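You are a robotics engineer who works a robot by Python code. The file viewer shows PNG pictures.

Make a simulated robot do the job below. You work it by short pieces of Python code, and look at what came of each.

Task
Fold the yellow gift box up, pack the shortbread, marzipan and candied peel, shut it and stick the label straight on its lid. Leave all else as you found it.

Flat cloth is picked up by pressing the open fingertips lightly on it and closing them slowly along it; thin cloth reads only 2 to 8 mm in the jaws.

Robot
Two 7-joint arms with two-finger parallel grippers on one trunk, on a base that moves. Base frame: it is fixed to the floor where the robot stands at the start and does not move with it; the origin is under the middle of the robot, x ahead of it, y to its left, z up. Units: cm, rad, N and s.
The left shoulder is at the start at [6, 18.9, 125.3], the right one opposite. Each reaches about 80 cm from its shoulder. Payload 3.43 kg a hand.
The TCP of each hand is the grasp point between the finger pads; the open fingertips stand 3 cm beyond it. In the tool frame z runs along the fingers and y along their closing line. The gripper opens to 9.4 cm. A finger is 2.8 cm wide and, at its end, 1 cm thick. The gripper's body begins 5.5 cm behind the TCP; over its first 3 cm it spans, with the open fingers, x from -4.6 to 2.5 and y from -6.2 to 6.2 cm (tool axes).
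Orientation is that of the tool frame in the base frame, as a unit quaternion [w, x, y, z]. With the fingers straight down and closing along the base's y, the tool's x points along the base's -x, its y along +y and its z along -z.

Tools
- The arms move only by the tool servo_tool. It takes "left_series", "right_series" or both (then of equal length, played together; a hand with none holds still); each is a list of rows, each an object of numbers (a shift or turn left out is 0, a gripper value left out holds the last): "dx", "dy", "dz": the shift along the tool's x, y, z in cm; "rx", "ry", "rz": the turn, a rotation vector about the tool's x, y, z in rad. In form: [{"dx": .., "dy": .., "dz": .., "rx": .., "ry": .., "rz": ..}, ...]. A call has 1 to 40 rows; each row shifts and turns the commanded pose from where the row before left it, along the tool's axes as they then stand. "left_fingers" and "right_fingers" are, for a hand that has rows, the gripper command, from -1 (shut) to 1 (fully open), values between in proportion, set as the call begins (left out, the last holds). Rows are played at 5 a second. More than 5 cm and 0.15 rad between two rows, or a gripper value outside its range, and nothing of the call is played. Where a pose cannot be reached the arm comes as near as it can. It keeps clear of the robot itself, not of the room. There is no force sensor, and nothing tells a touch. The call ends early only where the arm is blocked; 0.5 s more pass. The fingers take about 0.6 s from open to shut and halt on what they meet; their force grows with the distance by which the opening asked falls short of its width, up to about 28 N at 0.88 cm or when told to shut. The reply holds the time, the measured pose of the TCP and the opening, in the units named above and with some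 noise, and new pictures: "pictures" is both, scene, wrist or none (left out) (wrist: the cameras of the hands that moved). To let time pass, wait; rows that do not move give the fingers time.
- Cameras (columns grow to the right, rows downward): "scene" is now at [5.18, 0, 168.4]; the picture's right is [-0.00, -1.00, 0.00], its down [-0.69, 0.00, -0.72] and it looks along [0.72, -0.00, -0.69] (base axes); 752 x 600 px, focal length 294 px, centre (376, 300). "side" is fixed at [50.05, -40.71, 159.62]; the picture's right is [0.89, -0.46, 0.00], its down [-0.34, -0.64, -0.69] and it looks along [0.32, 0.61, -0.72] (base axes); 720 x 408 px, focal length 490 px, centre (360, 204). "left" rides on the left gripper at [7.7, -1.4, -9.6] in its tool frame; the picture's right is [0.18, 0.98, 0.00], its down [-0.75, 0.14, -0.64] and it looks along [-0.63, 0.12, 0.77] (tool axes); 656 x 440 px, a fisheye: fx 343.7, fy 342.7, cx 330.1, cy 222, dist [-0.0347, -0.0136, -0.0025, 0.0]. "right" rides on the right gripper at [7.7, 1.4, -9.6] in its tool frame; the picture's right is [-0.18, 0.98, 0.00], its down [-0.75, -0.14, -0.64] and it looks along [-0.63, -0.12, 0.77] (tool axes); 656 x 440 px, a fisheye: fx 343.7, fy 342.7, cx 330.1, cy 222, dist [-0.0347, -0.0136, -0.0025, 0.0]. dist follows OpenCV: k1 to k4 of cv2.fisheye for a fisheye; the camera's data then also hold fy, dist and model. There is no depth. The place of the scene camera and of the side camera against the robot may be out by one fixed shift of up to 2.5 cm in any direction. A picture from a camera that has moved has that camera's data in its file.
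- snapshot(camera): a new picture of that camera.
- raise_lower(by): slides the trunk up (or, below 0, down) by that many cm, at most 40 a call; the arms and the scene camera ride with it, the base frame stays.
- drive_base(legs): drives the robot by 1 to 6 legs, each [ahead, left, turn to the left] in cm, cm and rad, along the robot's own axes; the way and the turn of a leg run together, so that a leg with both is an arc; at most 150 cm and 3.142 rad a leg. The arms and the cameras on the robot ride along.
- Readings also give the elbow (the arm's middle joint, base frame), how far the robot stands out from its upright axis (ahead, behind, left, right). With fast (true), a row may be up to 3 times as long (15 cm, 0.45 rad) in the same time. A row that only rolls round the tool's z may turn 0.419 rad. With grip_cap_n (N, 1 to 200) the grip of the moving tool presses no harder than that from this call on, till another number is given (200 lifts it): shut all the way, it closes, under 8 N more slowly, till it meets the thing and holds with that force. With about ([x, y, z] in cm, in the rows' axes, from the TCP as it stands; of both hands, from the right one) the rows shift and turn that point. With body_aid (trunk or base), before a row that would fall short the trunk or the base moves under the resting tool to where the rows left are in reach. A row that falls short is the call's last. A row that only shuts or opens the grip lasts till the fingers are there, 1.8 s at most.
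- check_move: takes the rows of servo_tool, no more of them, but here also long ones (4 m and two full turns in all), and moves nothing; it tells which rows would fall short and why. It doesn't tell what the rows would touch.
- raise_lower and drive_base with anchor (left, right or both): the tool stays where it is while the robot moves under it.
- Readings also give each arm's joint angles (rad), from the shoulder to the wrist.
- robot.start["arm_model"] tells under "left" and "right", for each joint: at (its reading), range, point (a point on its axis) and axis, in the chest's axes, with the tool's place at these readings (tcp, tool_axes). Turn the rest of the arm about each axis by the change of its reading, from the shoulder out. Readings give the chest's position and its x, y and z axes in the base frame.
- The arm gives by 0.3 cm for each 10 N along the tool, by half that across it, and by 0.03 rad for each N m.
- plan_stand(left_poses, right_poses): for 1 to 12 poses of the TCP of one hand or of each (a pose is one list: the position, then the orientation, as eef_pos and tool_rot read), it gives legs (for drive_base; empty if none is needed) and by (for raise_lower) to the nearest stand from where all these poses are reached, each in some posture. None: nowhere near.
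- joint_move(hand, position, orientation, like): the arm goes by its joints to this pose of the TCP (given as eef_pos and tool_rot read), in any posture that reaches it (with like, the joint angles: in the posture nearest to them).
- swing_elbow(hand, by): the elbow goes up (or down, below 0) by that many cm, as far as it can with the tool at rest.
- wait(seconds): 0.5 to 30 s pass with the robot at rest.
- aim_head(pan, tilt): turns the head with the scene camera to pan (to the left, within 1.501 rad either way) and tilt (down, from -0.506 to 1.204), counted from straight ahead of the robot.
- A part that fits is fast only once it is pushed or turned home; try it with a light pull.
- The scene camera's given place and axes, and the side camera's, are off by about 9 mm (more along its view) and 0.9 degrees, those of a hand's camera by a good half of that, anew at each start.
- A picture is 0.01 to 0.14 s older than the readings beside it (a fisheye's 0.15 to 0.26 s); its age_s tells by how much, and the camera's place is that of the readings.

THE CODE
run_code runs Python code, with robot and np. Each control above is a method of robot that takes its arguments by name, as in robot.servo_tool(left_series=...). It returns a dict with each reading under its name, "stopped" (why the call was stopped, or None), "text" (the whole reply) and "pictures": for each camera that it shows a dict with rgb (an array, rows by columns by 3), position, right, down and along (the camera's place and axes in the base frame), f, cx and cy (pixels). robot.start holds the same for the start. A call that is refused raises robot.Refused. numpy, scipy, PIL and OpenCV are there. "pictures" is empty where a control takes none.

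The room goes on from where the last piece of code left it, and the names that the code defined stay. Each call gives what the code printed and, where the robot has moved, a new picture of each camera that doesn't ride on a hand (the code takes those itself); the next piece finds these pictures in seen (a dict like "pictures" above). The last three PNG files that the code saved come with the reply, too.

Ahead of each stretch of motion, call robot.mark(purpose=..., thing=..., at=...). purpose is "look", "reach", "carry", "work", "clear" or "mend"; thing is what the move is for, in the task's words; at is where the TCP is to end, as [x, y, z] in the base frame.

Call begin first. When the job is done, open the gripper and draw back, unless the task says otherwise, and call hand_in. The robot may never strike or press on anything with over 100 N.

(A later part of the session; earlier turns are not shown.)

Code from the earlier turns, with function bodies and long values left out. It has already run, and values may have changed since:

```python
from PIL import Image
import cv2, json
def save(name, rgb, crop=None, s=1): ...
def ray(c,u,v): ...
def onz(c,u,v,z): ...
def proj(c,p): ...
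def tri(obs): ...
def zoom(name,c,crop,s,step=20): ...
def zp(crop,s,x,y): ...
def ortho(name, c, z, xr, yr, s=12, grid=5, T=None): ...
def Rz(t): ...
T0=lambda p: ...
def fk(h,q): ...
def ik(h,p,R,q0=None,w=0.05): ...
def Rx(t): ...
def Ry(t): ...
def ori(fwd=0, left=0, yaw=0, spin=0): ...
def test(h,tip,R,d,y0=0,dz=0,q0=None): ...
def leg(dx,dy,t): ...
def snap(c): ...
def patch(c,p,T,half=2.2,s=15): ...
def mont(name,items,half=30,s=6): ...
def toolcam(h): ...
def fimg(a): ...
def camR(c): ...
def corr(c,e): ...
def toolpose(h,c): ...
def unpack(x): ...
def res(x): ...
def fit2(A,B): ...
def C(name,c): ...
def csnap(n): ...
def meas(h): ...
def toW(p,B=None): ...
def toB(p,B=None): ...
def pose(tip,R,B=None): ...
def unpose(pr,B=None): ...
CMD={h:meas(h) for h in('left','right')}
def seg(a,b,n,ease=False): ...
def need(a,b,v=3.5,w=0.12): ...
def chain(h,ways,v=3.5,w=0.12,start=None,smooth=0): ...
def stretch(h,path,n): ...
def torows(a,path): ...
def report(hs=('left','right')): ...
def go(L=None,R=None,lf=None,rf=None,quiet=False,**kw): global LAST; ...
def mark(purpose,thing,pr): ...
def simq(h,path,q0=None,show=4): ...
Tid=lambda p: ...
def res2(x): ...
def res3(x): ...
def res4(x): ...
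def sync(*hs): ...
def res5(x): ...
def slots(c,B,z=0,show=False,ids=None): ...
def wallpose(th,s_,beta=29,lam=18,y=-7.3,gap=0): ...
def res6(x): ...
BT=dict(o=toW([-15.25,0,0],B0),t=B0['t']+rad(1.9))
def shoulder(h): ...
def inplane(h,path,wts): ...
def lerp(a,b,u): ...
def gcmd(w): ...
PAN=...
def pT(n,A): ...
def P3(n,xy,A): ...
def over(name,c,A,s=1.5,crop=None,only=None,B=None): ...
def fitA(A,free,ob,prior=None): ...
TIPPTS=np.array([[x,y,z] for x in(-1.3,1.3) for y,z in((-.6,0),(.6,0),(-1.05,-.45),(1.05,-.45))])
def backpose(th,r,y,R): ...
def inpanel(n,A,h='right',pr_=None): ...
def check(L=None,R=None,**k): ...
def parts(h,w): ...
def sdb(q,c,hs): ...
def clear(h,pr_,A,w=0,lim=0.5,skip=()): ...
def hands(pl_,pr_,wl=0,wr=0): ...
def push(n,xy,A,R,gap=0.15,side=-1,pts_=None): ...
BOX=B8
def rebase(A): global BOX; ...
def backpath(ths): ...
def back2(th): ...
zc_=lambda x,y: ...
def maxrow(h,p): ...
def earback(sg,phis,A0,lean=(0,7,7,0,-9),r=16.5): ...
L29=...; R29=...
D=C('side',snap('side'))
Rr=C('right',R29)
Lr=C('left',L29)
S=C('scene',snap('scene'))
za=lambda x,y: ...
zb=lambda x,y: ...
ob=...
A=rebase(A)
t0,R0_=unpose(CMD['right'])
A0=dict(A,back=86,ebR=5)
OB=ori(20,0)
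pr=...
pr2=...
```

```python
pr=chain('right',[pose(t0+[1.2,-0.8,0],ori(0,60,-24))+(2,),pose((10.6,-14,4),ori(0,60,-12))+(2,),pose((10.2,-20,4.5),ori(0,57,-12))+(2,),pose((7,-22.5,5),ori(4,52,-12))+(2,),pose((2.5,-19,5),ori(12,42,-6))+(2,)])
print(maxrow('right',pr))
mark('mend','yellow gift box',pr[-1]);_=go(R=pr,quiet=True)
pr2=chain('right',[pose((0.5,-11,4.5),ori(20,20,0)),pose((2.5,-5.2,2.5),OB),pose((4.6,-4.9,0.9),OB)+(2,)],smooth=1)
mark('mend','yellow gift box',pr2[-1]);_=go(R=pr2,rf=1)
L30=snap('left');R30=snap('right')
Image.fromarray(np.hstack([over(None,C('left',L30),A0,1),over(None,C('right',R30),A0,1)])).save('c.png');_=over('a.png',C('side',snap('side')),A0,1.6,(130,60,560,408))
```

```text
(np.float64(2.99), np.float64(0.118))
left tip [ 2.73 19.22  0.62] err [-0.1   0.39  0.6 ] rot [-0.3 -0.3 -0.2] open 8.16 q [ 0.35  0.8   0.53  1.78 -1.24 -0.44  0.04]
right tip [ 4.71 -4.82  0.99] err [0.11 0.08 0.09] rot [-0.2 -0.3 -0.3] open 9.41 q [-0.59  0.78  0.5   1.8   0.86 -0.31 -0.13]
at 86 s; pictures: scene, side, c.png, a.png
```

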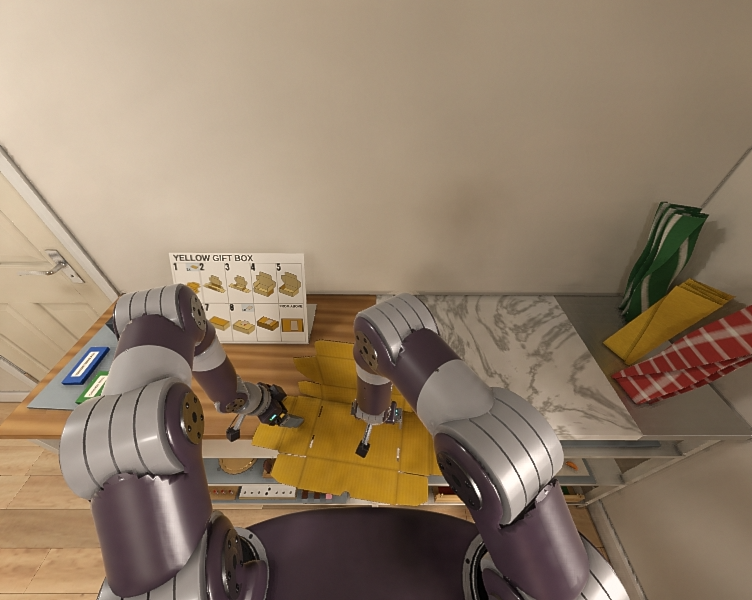

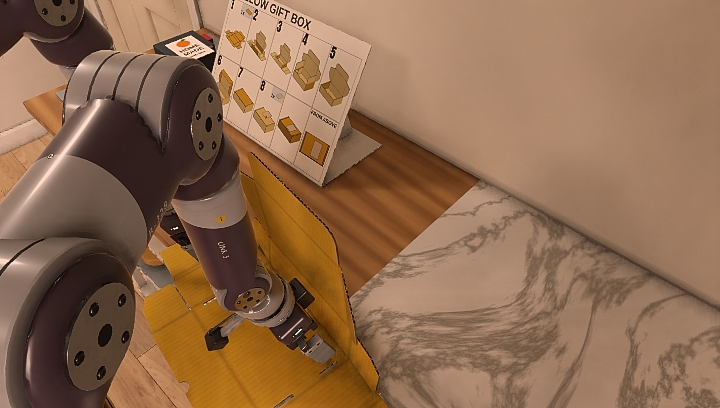

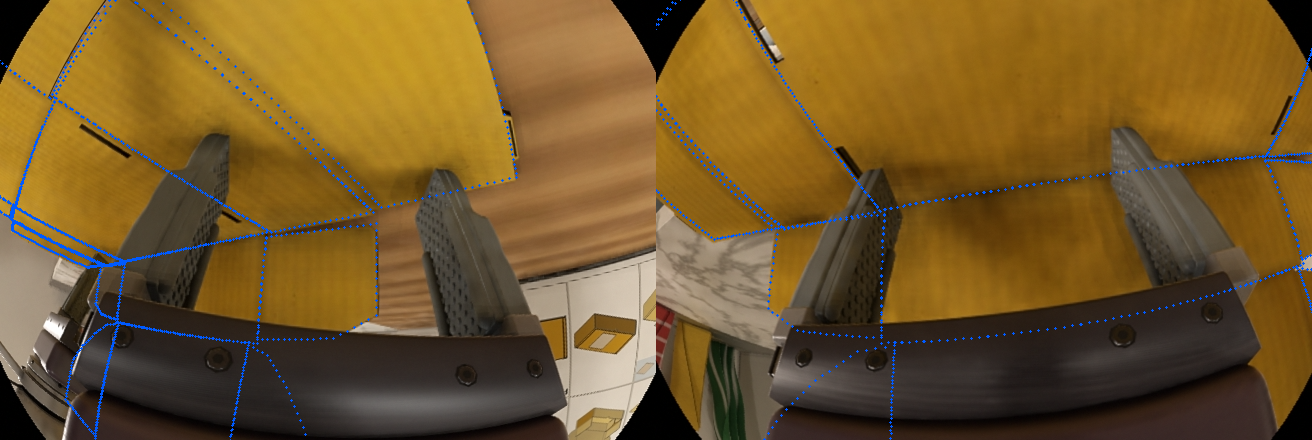

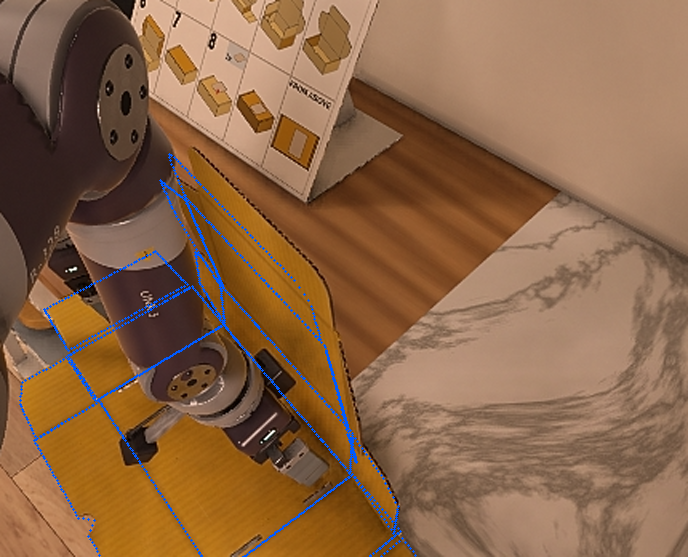

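```python
import inspect
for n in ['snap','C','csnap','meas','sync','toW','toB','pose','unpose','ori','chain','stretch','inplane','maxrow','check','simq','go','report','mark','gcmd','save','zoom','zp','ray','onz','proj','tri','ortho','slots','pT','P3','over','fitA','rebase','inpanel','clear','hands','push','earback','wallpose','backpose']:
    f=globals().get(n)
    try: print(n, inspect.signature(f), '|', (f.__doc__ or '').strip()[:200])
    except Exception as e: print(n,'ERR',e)
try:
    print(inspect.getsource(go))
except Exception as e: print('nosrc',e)
print(A0); print(BOX); print(BT)
print(PAN)
report()
for c in ['scene','side','left','right']:
    p=snap(c)
    print(c, type(p))
```

```text
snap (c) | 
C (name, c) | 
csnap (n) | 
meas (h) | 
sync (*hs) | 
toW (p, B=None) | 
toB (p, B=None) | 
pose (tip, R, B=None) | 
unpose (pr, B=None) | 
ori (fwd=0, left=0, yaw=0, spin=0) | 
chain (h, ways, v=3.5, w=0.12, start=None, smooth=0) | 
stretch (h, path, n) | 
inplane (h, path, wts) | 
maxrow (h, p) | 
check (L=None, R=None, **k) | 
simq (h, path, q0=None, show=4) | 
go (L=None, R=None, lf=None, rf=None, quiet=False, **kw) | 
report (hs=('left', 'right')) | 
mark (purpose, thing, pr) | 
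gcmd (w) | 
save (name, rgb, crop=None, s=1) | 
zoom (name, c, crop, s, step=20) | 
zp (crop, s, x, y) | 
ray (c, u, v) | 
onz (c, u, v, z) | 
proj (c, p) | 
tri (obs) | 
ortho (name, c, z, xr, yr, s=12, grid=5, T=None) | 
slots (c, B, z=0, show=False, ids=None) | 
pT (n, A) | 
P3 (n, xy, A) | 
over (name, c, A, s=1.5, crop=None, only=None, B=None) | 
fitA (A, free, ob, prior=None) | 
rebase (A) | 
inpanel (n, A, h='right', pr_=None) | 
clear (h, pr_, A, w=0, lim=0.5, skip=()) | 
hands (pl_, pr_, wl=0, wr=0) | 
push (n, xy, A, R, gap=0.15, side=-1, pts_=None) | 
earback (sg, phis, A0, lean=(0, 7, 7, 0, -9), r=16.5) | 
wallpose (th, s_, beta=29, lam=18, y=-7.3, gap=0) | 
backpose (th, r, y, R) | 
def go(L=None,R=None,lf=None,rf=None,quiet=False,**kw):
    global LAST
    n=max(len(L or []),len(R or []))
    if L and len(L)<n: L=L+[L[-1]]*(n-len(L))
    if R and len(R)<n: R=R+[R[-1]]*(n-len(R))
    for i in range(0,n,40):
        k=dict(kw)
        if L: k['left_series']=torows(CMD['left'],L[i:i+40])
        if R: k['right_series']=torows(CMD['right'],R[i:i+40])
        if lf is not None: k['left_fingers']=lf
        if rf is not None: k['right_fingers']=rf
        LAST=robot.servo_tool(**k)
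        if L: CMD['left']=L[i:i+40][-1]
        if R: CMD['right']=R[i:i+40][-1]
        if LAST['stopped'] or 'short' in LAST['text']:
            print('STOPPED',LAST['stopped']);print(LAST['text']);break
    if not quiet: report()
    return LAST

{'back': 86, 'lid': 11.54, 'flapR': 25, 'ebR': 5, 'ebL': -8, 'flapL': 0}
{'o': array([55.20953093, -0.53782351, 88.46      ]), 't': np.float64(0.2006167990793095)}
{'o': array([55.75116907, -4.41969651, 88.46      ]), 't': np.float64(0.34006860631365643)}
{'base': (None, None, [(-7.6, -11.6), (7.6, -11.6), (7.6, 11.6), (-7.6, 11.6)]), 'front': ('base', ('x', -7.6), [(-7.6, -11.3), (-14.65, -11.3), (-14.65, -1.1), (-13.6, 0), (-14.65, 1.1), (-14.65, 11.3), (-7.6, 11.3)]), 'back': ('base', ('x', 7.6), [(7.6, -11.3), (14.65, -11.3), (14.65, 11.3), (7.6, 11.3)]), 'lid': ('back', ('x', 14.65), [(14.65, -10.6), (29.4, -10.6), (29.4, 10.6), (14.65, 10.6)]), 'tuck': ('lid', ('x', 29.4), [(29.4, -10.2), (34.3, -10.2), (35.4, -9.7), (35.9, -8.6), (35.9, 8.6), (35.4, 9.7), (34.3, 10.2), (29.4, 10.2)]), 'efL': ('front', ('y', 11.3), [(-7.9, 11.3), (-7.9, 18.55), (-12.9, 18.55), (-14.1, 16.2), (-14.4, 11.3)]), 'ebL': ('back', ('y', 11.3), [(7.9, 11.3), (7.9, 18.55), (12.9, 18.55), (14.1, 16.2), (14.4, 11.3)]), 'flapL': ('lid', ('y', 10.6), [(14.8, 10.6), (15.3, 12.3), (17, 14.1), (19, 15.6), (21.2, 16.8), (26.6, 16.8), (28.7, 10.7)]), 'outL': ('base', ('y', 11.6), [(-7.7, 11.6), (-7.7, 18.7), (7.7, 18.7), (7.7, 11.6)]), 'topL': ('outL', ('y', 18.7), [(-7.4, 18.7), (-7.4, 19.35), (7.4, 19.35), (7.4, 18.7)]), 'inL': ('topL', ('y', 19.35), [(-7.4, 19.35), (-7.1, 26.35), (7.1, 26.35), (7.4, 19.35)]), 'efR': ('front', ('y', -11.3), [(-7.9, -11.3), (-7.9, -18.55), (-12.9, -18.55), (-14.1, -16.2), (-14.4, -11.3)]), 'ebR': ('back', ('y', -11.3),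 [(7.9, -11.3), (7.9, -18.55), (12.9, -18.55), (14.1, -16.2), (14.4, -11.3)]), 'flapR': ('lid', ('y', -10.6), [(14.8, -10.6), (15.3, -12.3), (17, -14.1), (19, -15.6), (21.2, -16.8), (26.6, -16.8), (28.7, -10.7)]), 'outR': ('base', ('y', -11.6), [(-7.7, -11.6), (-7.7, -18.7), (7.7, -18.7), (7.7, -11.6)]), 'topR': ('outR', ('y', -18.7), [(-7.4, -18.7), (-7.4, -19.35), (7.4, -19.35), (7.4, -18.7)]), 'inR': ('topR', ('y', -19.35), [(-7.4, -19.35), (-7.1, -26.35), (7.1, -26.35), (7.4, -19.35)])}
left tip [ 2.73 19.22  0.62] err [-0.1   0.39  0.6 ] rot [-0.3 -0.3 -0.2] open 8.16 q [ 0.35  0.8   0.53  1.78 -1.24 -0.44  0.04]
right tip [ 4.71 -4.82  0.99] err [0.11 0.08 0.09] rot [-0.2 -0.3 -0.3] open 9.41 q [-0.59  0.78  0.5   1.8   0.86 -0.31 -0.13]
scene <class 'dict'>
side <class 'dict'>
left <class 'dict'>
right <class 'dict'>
at 86 s; pictures: none, as the robot has not moved
```

```python
a=snap('scene');b=snap('side');l=snap('left');r=snap('right')
save('sc',a['rgb'],s=1.6);save('sd',b['rgb'],s=1.8)
save('lr',np.hstack([l['rgb'],r['rgb']]),s=1.2)
```

```text
Traceback (most recent call last):
  File "code79", line 2, in <module>
    save('sc',a['rgb'],s=1.6);save('sd',b['rgb'],s=1.8)
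    ~~~~^^^^^^^^^^^^^^^^^^^^^
  File "code1", line 9, in save
    im.save(name)
    ~~~~~~~^^^^^^
ValueError: unknown file extension:
at 86 s; pictures: none, as the robot has not moved
```

```python
save('sc.png',a['rgb'],s=1.6);save('sd.png',b['rgb'],s=1.8)
save('lr.png',np.hstack([l['rgb'],r['rgb']]),s=1.2)
print(TIPPTS)
```

```text
[[-1.3  -0.6   0.  ]
 [-1.3   0.6   0.  ]
 [-1.3  -1.05 -0.45]
 [-1.3   1.05 -0.45]
 [ 1.3  -0.6   0.  ]
 [ 1.3   0.6   0.  ]
 [ 1.3  -1.05 -0.45]
 [ 1.3   1.05 -0.45]]
at 86 s; pictures: sc.png, sd.png, lr.png
```

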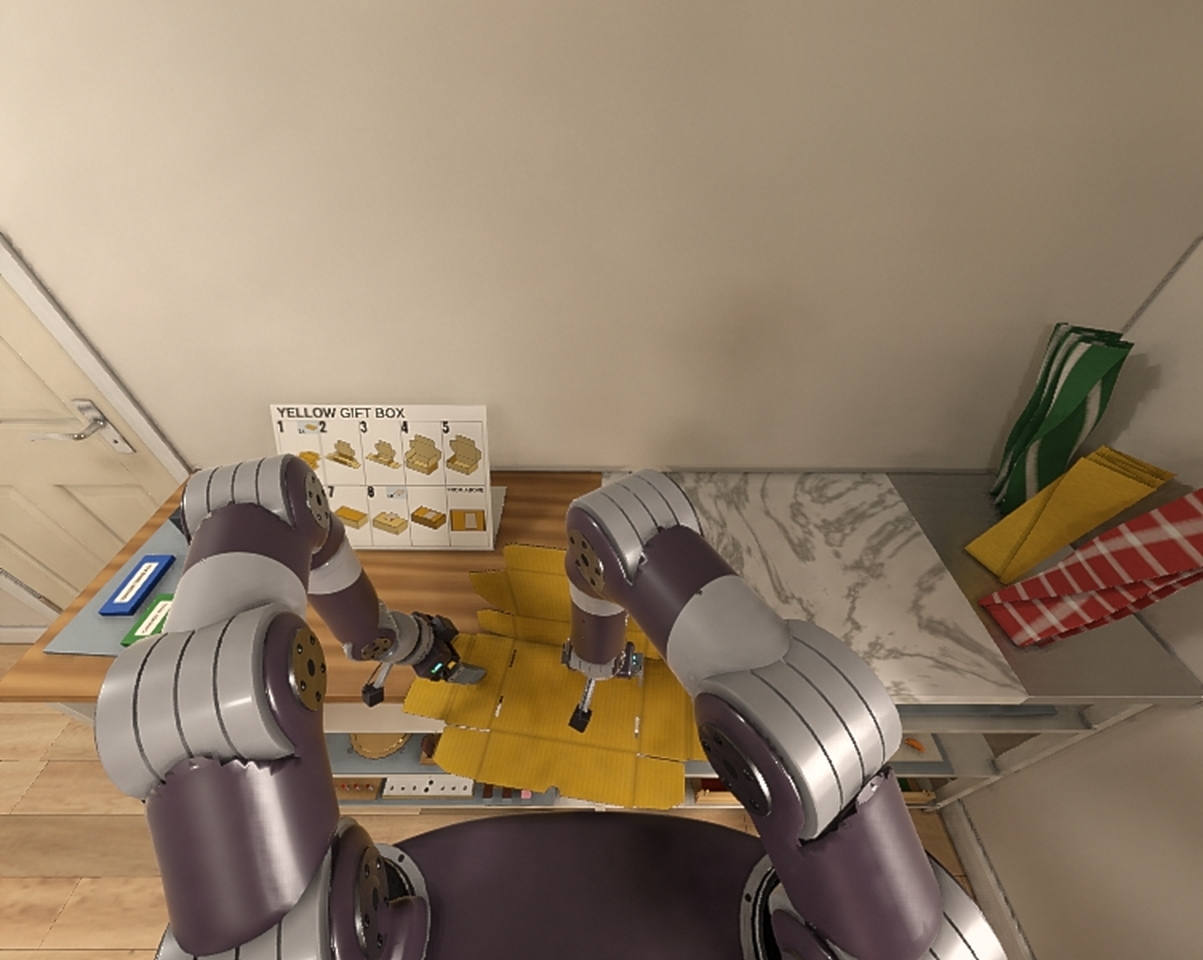

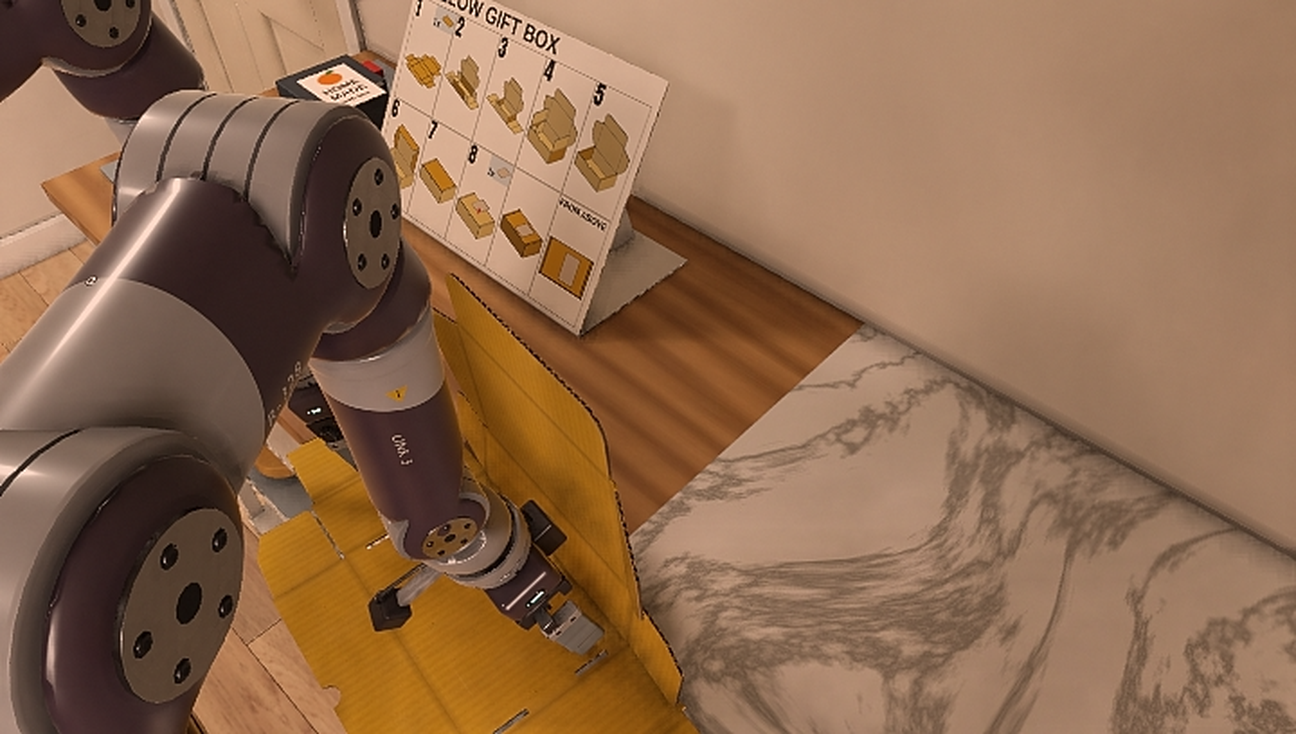

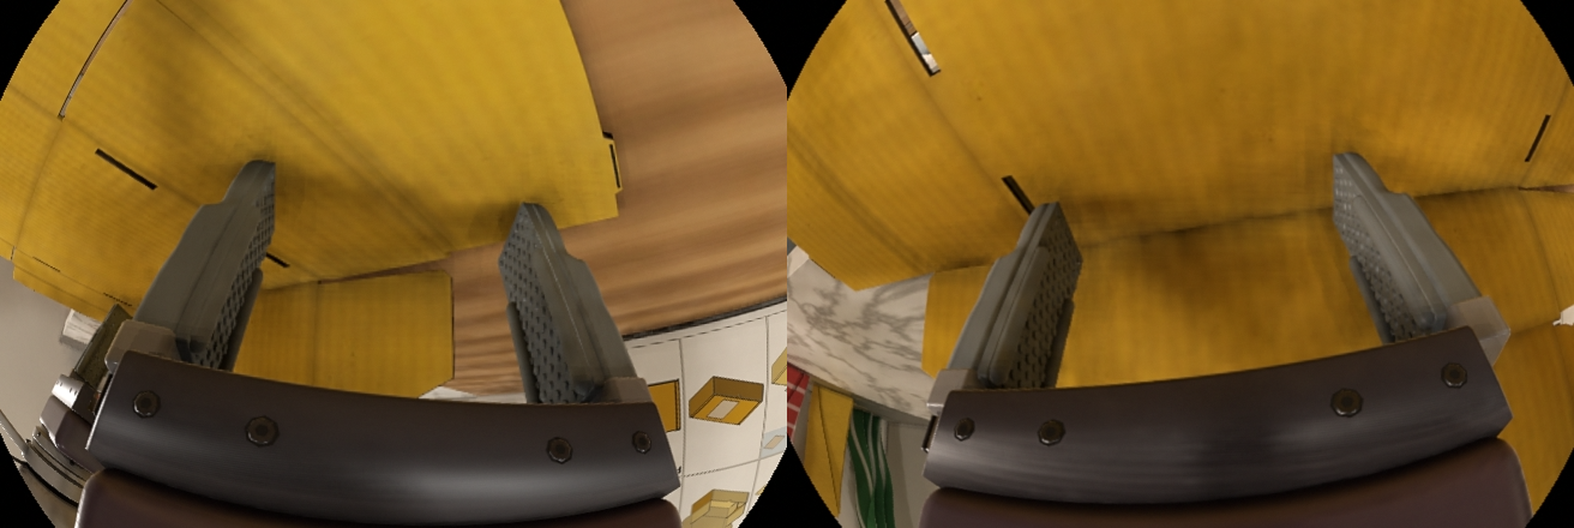

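```python
Bn=dict(o=toW([4.3,3.84,0],BT),t=BT['t'])
def Bmix(u,B0=None,B1=None):
    B0=B0 or BOX;B1=B1 or Bn
    return dict(o=B0['o']*(1-u)+B1['o']*u,t=B0['t']*(1-u)+B1['t']*u)
def dirori(z,xhint):
    z=np.array(z,float);z/=np.linalg.norm(z);x=np.array(xhint,float);x-=z*(x@z);x/=np.linalg.norm(x)
    return np.stack([x,np.cross(z,x),z],1)
def earlow(sg,phis,A0,n=None):
    n=n or ('ebL' if sg>0 else 'ebR');out=[]
    for ph in phis:
        A=dict(A0);A[n]=ph;A['back']=A0['back']+np.interp(ph,[-8,20,55,90,156],[0,3,2,0,-7])
        tilt=np.interp(ph,[0,45,100,156],[44,46,56,58]);yaw=np.interp(ph,[-8,20,45,100,156],[-30,-14,2,28,48])
        R=ori(0,-sg*tilt,sg*yaw)
        out.append((push(n,(7.6+np.interp(ph,[40,110],[1.35,2.6]),sg*(11.3+np.interp(ph,[0,60,156],[5.2,5.4,5.4]))),A,R),A))
    return out
A0=dict(A0,back=84)
_B=BOX;BOX=Bn
EP=earlow(1,[-8,5,20,35,50,65,80,95,110,125,140,156],A0)
PRh=pose([6.3,-4.9,0.48],OB)
for p,A in EP:
    t,R=unpose(p);print(A['ebL'],t.round(2),R[:,2].round(2),'lead',round(np.degrees(np.arcsin(R[:,2]@pT('ebL',A)[0][:,2]))),clear('left',p,A,0,0.6),hands(p,PRh,0,9.4))
Rw=ori(0,-42,-30)
wl=pose([9.5,24,3.5],Rw)
tl,Rl=unpose(CMD['left'],_B)
up=pose(tl+[0,0,2.5],Rl,_B)
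Lp=chain('left',[up+(3,),wl],v=3,w=.12,smooth=1)
Le=chain('left',[p for p,A in EP],start=wl)
q=simq('left',Lp);simq('left',Le,q,show=2)
print(check(L=Lp+Le))
BOX=_B
print(len(Lp))
```

```text
-8 [10.06 16.22  0.95] [-0.35 -0.6  -0.72] lead 11 ['tip+/ebL 0.5', 'tip-/ebL 0.2', 'mid-/ebL 0.3'] (14.2, 'tip-', 'mid+')
5 [ 8.83 16.63  1.11] [-0.27 -0.64 -0.72] lead 15 ['tip+/ebL 0.5', 'tip-/ebL 0.2', 'mid-/ebL 0.4'] (14.4, 'tip-', 'mid+')
20 [ 7.29 16.77  1.22] [-0.17 -0.68 -0.71] lead 21 ['tip+/ebL 0.5', 'tip-/ebL 0.2', 'mid-/ebL 0.5'] (14.5, 'tip-', 'mid+')
35 [ 5.84 16.5   1.31] [-0.05 -0.71 -0.7 ] lead 25 ['tip+/ebL 0.5', 'tip-/ebL 0.2'] (14.4, 'tip-', 'mid+')
50 [ 4.49 15.81  1.59] [ 0.06 -0.73 -0.68] lead 30 ['tip+/ebL 0.6', 'tip-/ebL 0.0'] (13.7, 'tip-', 'mid+')
65 [ 3.39 14.71  1.99] [ 0.15 -0.75 -0.65] lead 36 ['tip+/ebL 0.5', 'tip-/ebL 0.2'] (12.5, 'tip-', 'mid+')
80 [ 2.69 13.32  2.39] [ 0.25 -0.75 -0.61] lead 43 ['tip+/ebL 0.6', 'tip-/ebL 0.1'] (11.0, 'tip-', 'root+')
95 [ 2.44 11.75  2.79] [ 0.35 -0.74 -0.57] lead 51 ['tip+/ebL 0.6', 'tip-/ebL 0.2'] (9.3, 'tip-', 'root+')
110 [ 2.7  10.13  3.18] [ 0.44 -0.71 -0.55] lead 57 ['tip+/ebL 0.6', 'tip-/ebL 0.1'] (7.6, 'tip-', 'root+')
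125 [3.41 8.6  3.21] [ 0.5  -0.67 -0.55] lead 62 ['tip+/ebL 0.6', 'tip-/ebL 0.1'] (6.0, 'tip-', 'mid+')
140 [4.29 7.52 3.16] [ 0.57 -0.62 -0.54] lead 65 ['tip+/ebL 0.5', 'tip-/ebL 0.1'] (4.8, 'tip-', 'mid+')
156 [5.4  6.66 3.03] [ 0.63 -0.57 -0.53] lead 64 ['tip+/ebL 0.4', 'tip-/ebL 0.2'] (3.9, 'tip-', 'mid+')
3 [ 0.34  0.89  0.27  1.86 -1.68 -0.41  0.55] 0.0 0.0 dq 0.35 wrist [ 39.  31. -13.]
7 [ 0.38  1.25 -0.06  1.43 -2.62 -0.92  1.71] 0.0 0.0 dq 0.18 wrist [ 50.  37. -14.]
10 [ 0.41  1.73 -0.23  0.63 -2.73 -1.63  2.11] 0.0 0.0 dq 0.39 wrist [ 58.  41. -16.]
1 [ 0.32  1.71 -0.2   0.71 -2.67 -1.53  2.13] 0.0 0.0 dq 0.04 wrist [ 58.  36. -18.]
3 [ 0.3   1.63 -0.14  0.87 -2.6  -1.4   2.12] 0.0 0.0 dq 0.15 wrist [ 57.  35. -19.]
5 [ 0.34  1.49 -0.07  1.1  -2.51 -1.24  2.08] 0.0 0.0 dq 0.11 wrist [ 54.  36. -19.]
7 [ 0.38  1.37  0.    1.29 -2.39 -1.09  2.03] 0.0 0.0 dq 0.10 wrist [ 50.  37. -19.]
9 [ 0.42  1.27  0.08  1.46 -2.22 -0.98  1.94] 0.0 0.0 dq 0.09 wrist [ 46.  37. -20.]
11 [ 0.45  1.2   0.15  1.58 -2.03 -0.92  1.82] 0.0 0.0 dq 0.09 wrist [ 42.  36. -20.]
13 [ 0.46  1.15  0.22  1.68 -1.83 -0.91  1.68] 0.0 0.0 dq 0.10 wrist [ 39.  35. -20.]
15 [ 0.45  1.11  0.3   1.75 -1.62 -0.94  1.55] 0.0 0.0 dq 0.11 wrist [ 36.  34. -21.]
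17 [ 0.4   1.07  0.39  1.84 -1.32 -1.02  1.39] 0.0 0.0 dq 0.20 wrist [ 33.  30. -21.]
19 [ 0.26  1.05  0.47  1.88 -0.97 -1.13  1.33] 0.0 0.0 dq 0.17 wrist [ 31.  26. -22.]
20 [ 0.18  1.05  0.49  1.89 -0.8  -1.2   1.33] 0.0 0.0 dq 0.17 wrist [ 31.  23. -22.]
every row is in reach
every row is in reach
11
at 86 s; pictures: scene, side
```

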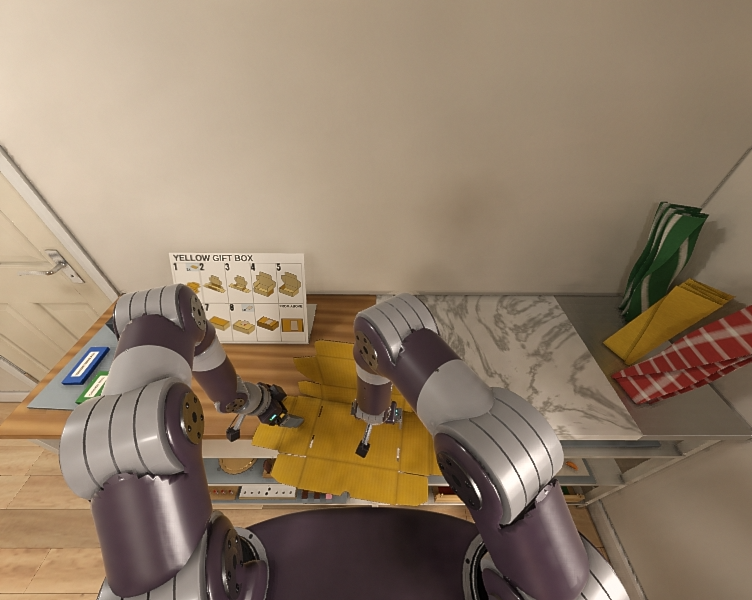

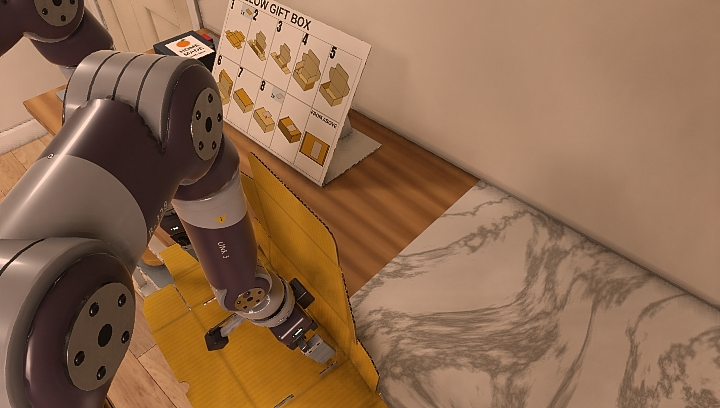

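```python
Rw=ori(0,-42,-22)
up=pose(tl+[0,0,2.5],Rl)
Lp=chain('left',[up+(3,),pose([6,21.8,3.2],ori(8,-28,-30),Bn),pose([10.2,21.5,2.4],Rw,Bn)],v=3,w=.125,smooth=1)
Rp=chain('right',[pose([5.6,-4.9,0.8],OB)+(2,),pose([6.25,-4.9,0.75],OB)+(2,)]+[pose([6.35,-4.9,0.75],OB,Bmix(u))+(1,) for u in np.linspace(0,1,9)[1:]])
print(len(Lp),len(Rp),maxrow('left',Lp),maxrow('right',Rp))
simq('left',Lp);simq('right',Rp)
mark('carry','yellow gift box',Rp[-1])
go(Lp[:2],Rp[:2],quiet=True)
go(Lp[2:],Rp[2:],lf=-1)
BOX=Bn
sync('left')
cl=csnap('left');cr=csnap('right');cs=csnap('scene');cd=csnap('side')
o1=over(None,cl,A0,1.3);o2=over(None,cr,A0,1.3);Image.fromarray(np.hstack([o1,o2])).save('o1.png')
over('o2.png',cs,A0,4,(220,320,480,520));over('o3.png',cd,A0,3,(100,100,460,408))
```

```text
11 12 (np.float64(1.57), np.float64(0.117)) (np.float64(0.64), np.float64(0.017))
3 [ 0.34  0.88  0.27  1.87 -1.67 -0.4   0.56] 0.0 0.0 dq 0.36 wrist [ 39.  30. -13.]
7 [ 0.38  1.23 -0.06  1.47 -2.61 -0.89  1.79] 0.0 0.0 dq 0.17 wrist [ 49.  36. -14.]
10 [ 0.39  1.64 -0.2   0.85 -2.63 -1.43  2.15] 0.0 0.0 dq 0.27 wrist [ 56.  40. -17.]
3 [-0.55  0.83  0.45  1.77  0.88 -0.28 -0.21] 0.0 0.0 dq 0.02 wrist [ 35.  -1. -15.]
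7 [-0.52  0.88  0.39  1.74  0.89 -0.24 -0.32] 0.0 0.0 dq 0.03 wrist [ 37.  -1. -15.]
11 [-0.49  0.93  0.31  1.71  0.91 -0.2  -0.45] 0.0 0.0 dq 0.03 wrist [ 39.  -1. -15.]
left tip [10.79 23.6   2.73] err [0.2  0.4  0.33] rot [-0.  -0.3 -0.4] open 0.0 q [ 0.39  1.65 -0.25  0.88 -2.64 -1.44  2.14]
right tip [10.65 -3.41  0.68] err [ 0.19  0.07 -0.07] rot [-0.3 -0.2 -0.3] open 9.41 q [-0.49  0.93  0.3   1.72  0.92 -0.21 -0.45]
at 89 s; pictures: scene, side, o1.png, o2.png, o3.png
```

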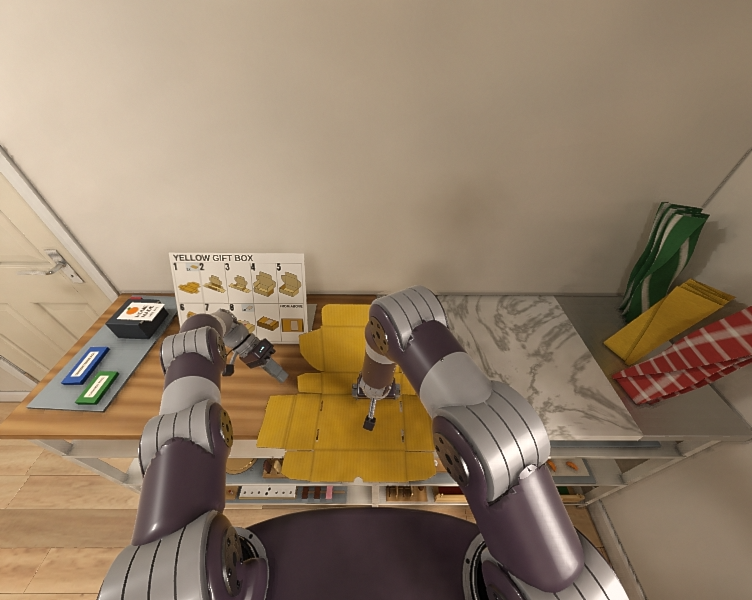

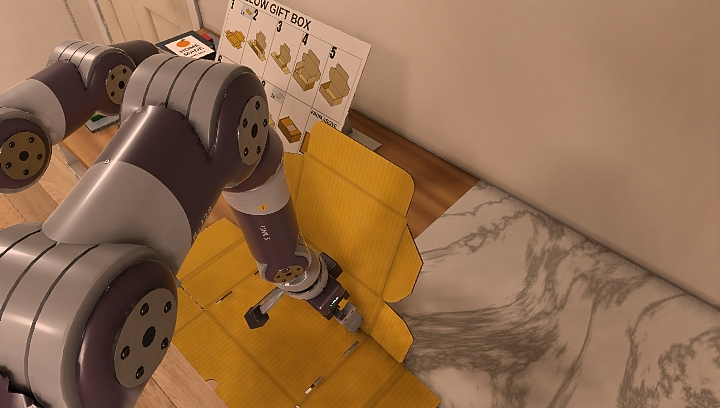

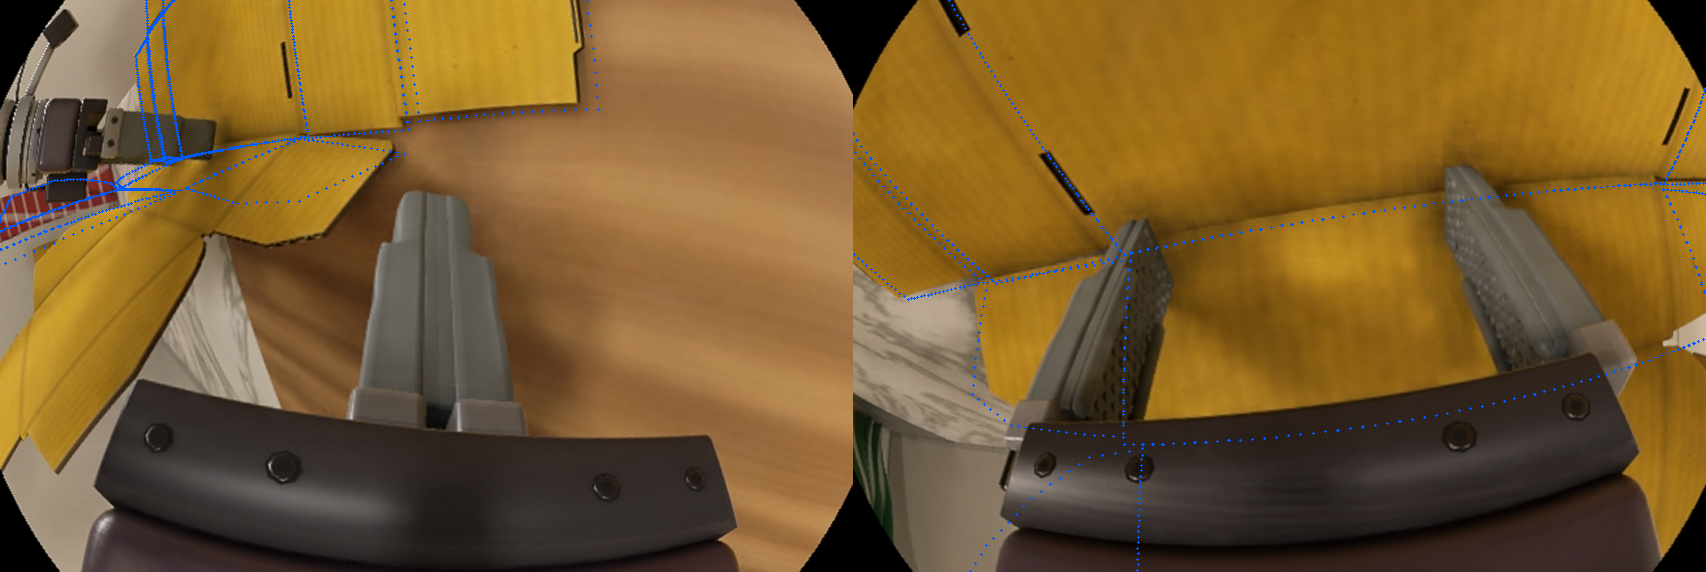

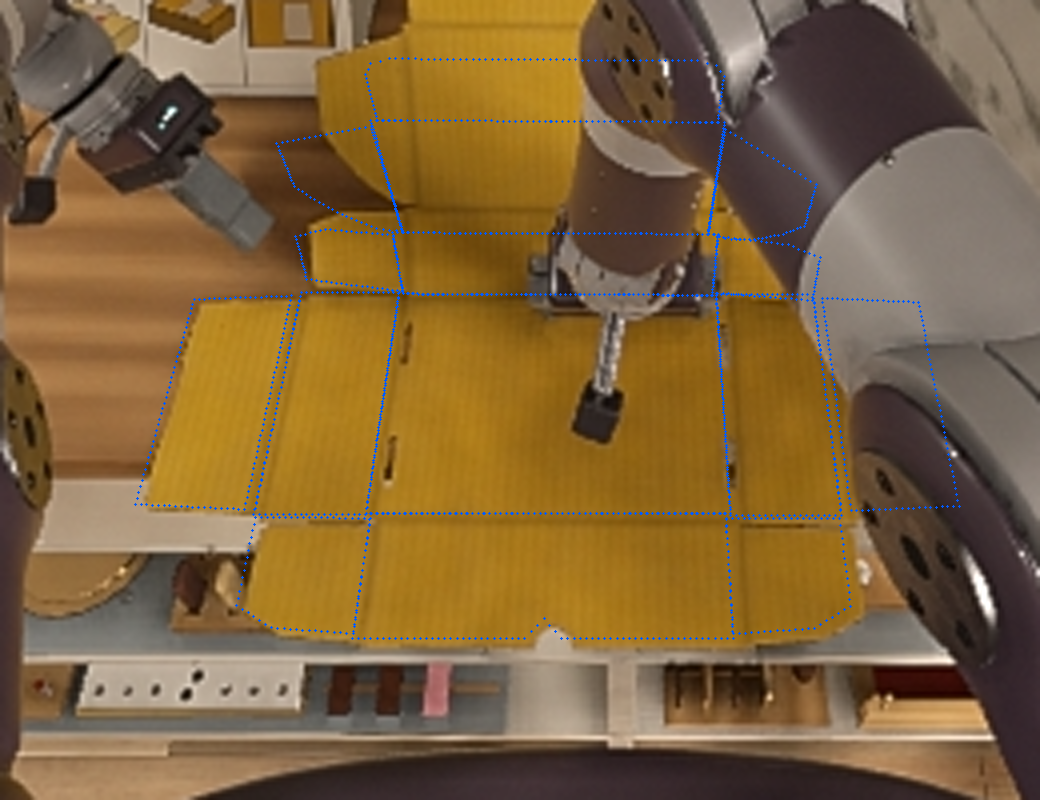

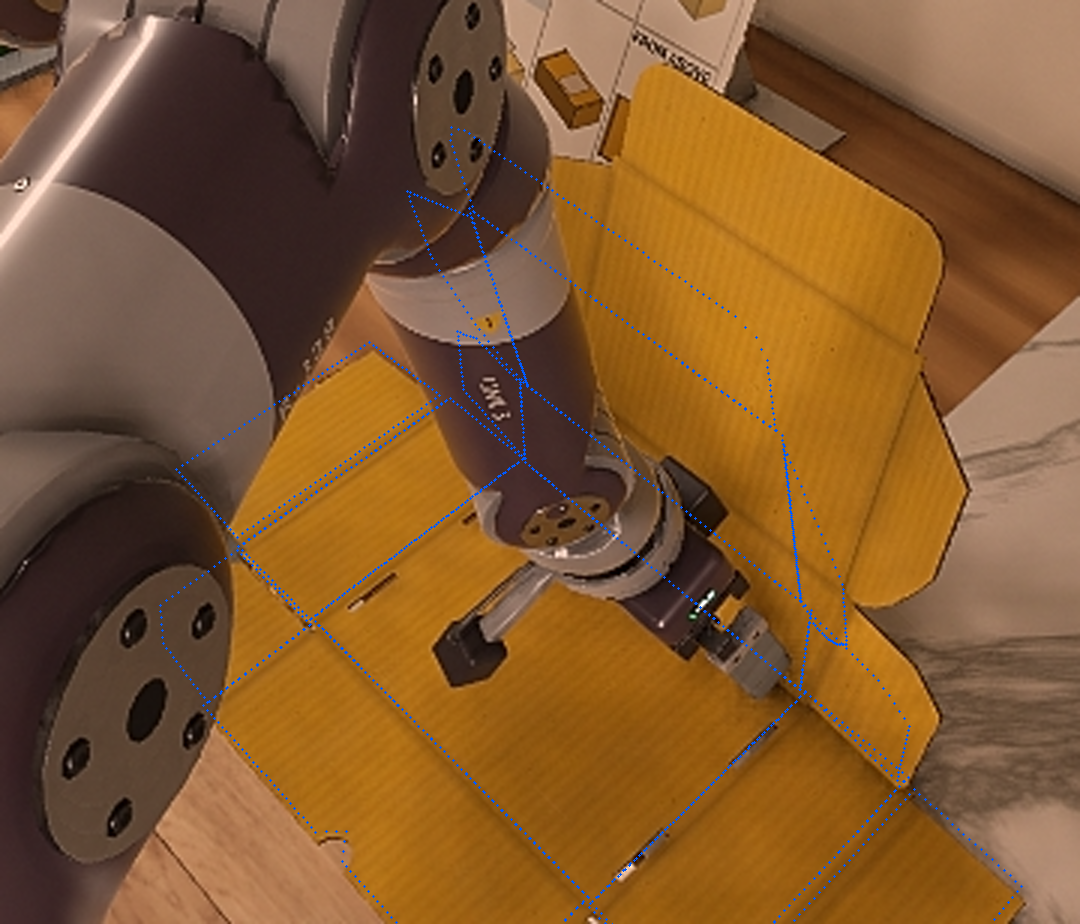

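```python
cr3=(100,100,460,408);cr2=(220,320,480,520);crl=(0,0,656,440)
ob=[(cd,'lid',(29.4,-10.6),zp(cr3,3,920,365)),(cd,'lid',(14.65,-10.6),zp(cr3,3,847,600)),(cd,'lid',(29.4,10.6),zp(cr3,3,612,160)),
(cd,'ebR',(7.9,-18.55),zp(cr3,3,905,787)),(cd,'ebR',(12.9,-18.55),zp(cr3,3,941,715)),(cd,'flapR',(26.6,-16.8),zp(cr3,3,968,490)),(cd,'flapR',(21.2,-16.8),zp(cr3,3,935,575)),
(cl,'ebL',(7.9,18.55),zp(crl,1.3,393,143)),(cl,'ebL',(12.9,18.55),zp(crl,1.3,327,234)),(cl,'ebL',(14.1,16.2),zp(crl,1.3,268,245)),(cl,'ebL',(14.4,11.3),zp(crl,1.3,215,235)),
(cl,'base',(7.6,11.6),zp(crl,1.3,305,134)),(cl,'outL',(7.7,18.7),zp(crl,1.3,402,126)),(cl,'inL',(7.1,26.35),zp(crl,1.3,578,103)),
(cs,'front',(-13.6,0),zp(cr2,4,553,627)),(cs,'inL',(-7.1,26.35),zp(cr2,4,147,510)),(cs,'inL',(7.1,26.35),zp(cr2,4,203,298)),(cd,'inR',(7.1,-26.35),zp(cr3,3,1021,903))]
A1=fitA(dict(A0,back=65),['x','y','yaw','back','lid','ebL','ebR','flapR'],ob)
over('o3.png',cd,A1,3,(100,100,460,408))
zoom('z1.png',cd,(270,200,420,350),7)
o1=over(None,cl,A1,1.3);o2=over(None,cr,A1,1.3);Image.fromarray(np.hstack([o1,o2])).save('o1.png')
print(clear('right',meas('right'),A1,9.4,3))
```

```text
{'x': -0.33, 'y': -0.56, 'yaw': -0.37, 'back': 58.25, 'lid': 13.23, 'ebL': -5.21, 'ebR': 4.98, 'flapR': 23.79} res [-0. -2. -1. -4.  0. -1. -0.  1.  1. -0.  0.  1.  0.  2.  3. -2. -3.  1.
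  1.  3. -1. -1. -3. -1. -4. -0.  1.  1. -0. -1. -1. -1. -0.  1.  2. -0.]
['tip+/base 0.5', 'mid+/base 2.5', 'tip-/base 0.6', 'mid-/base 2.5', 'tip+/back 0.3', 'mid+/back 2.0', 'tip-/back 0.3', 'mid-/back 2.0', 'tip-/ebR 1.4', 'mid-/ebR 2.1', 'tip-/outR 1.7', 'mid-/outR 2.7']
at 89 s; pictures: o3.png, z1.png, o1.png
```

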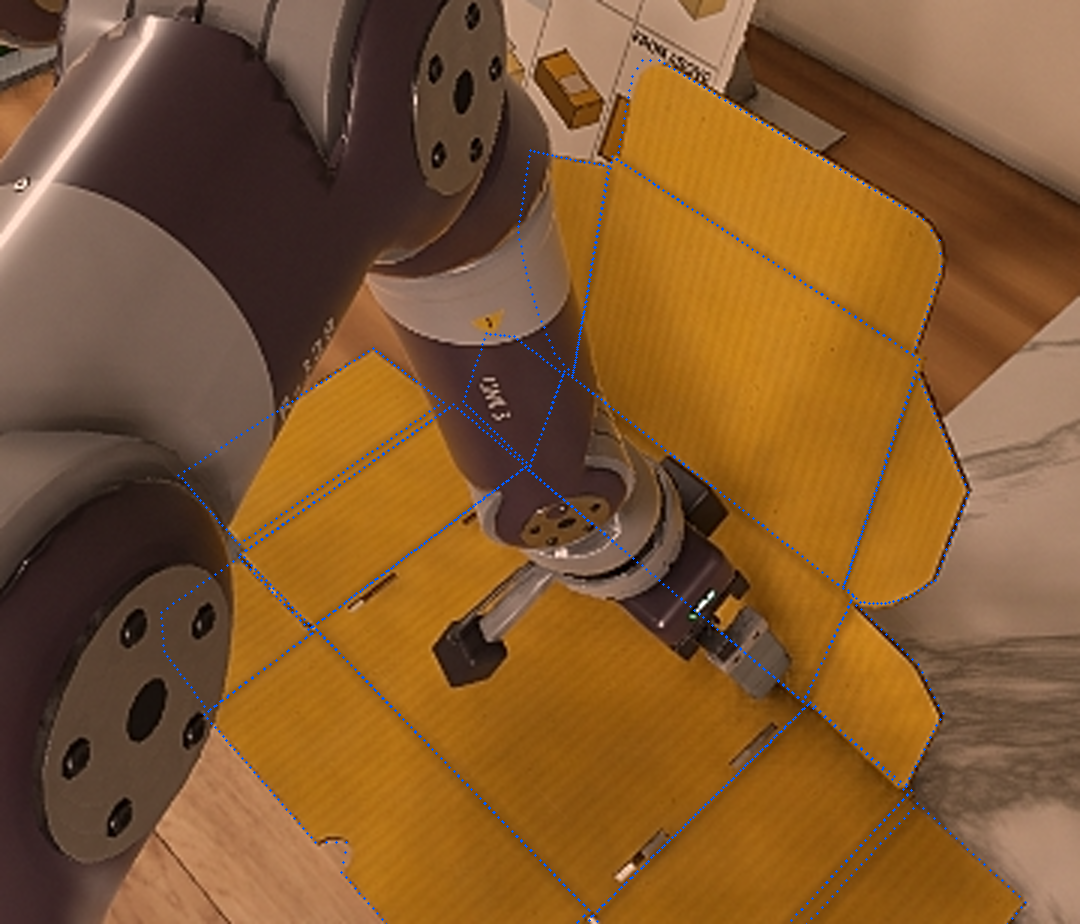

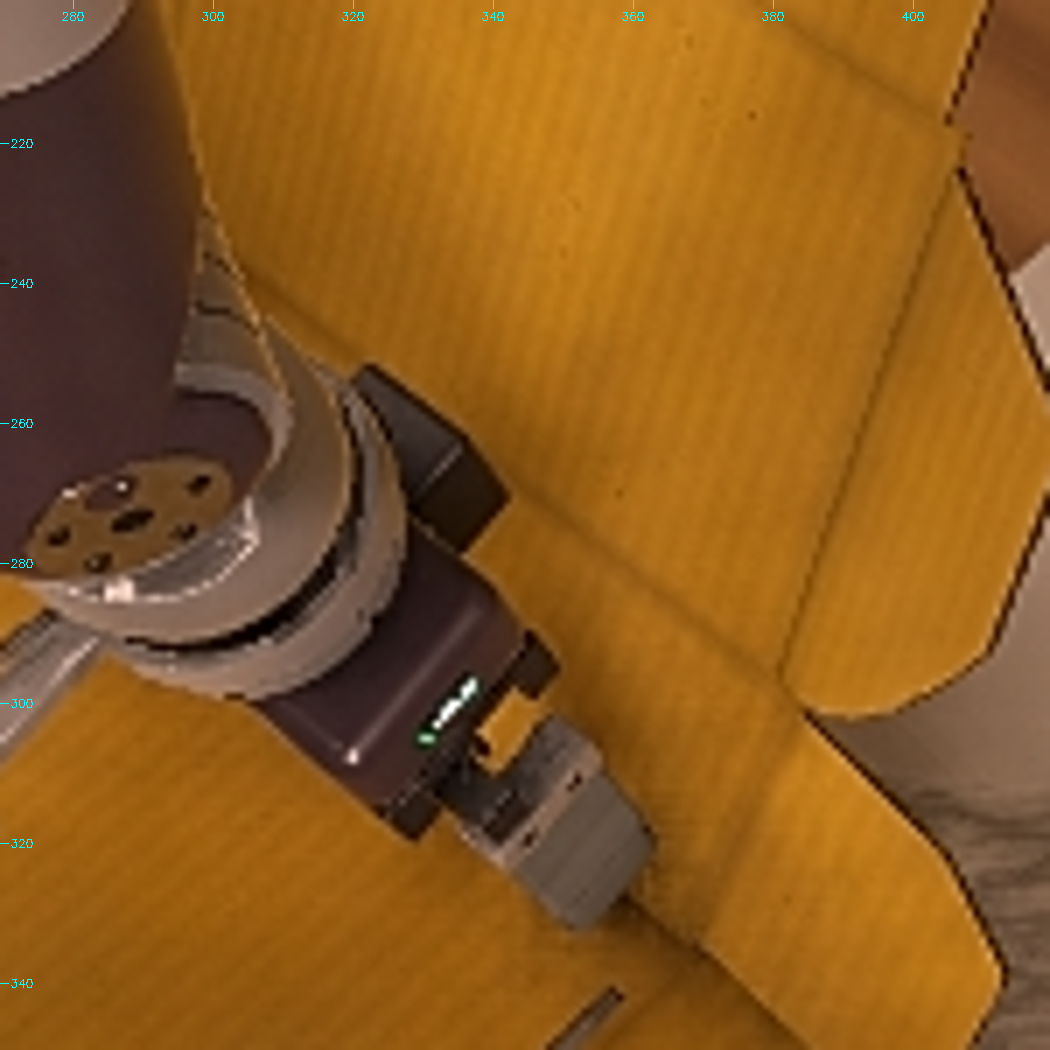

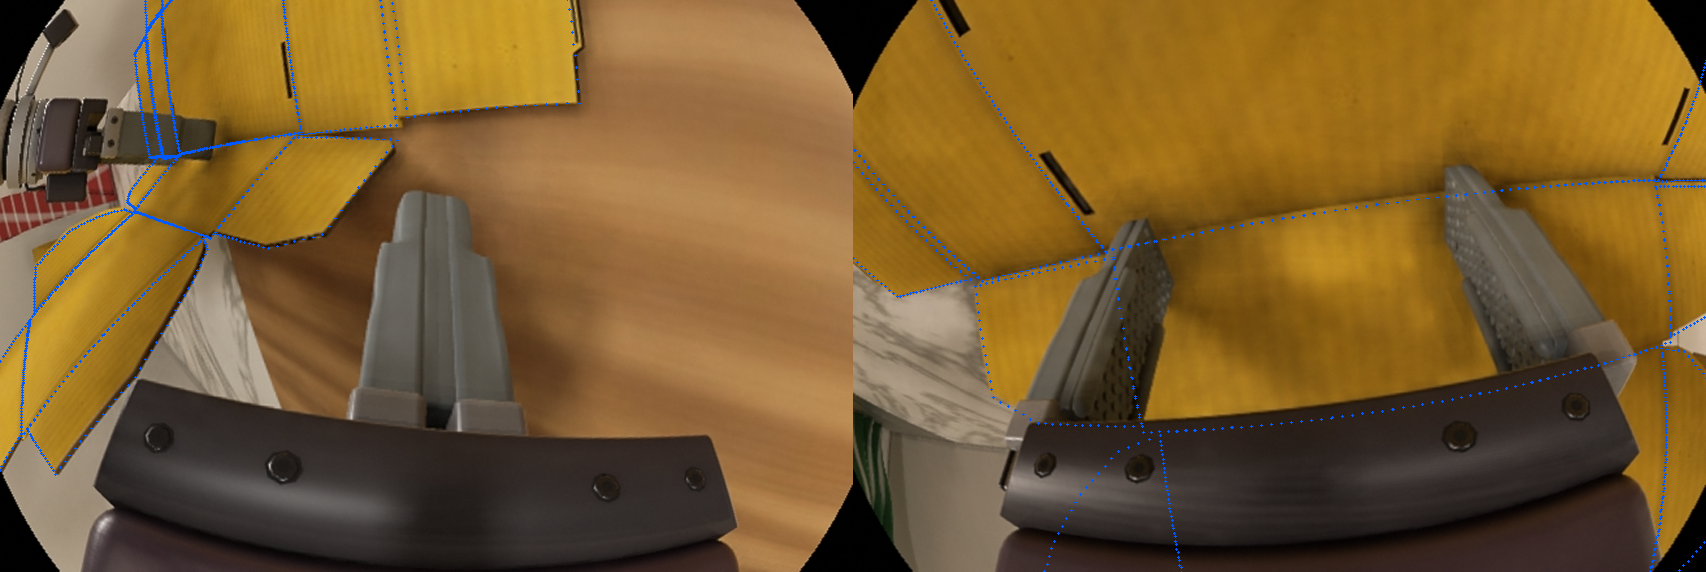

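```python
ims=[cd['rgb'],snap('side')['rgb']]
w=robot.wait(seconds=1.0);print(w['text'][:100])
ims.append(snap('side')['rgb'])
Image.fromarray(np.hstack([cv2.resize(np.asarray(i).astype(np.uint8)[100:400,240:460],None,fx=2.4,fy=2.4,interpolation=cv2.INTER_CUBIC) for i in ims])).save('z1.png')
zoom('z2.png',cl,(0,60,320,260),4.5)
t_,R_=meas('right')
for uv in[(323,252),(336,262),(342,270)]:
    o,d=ray(cd,*uv);o=(o-t_)@R_;d=d@R_
    print([ (o+d*(y-o[1])/d[1]).round(1) for y in(-2,2)])
for uv in[(85/1.3,197/1.3),(47/1.3,200/1.3)]:
    o,d=ray(cl,*uv);o=(o-t_)@R_;d=d@R_
    print([ (o+d*(y-o[1])/d[1]).round(1) for y in(-2,2)])
```

```text
clock: 90.4
left_eef_pos: [61.15, 26.73, 93.28]
left_tool_rot: [-0.007, 0.026, 0.934, -0.357]
left_o
[array([ -3.9,  -2. , -15.7]), array([-4.8,  2. , -8.4])]
[array([ -4.5,  -2. , -10.9]), array([-5.4,  2. , -3. ])]
[array([-4.5, -2. , -7.7]), array([-5.4,  2. ,  0.6])]
[array([-4.5, -2. , -5.8]), array([-4.4,  2. , -6.1])]
[array([-4.6, -2. , -9.5]), array([-4.5,  2. , -9.3])]
at 90 s; pictures: scene, side, z1.png, z2.png
```

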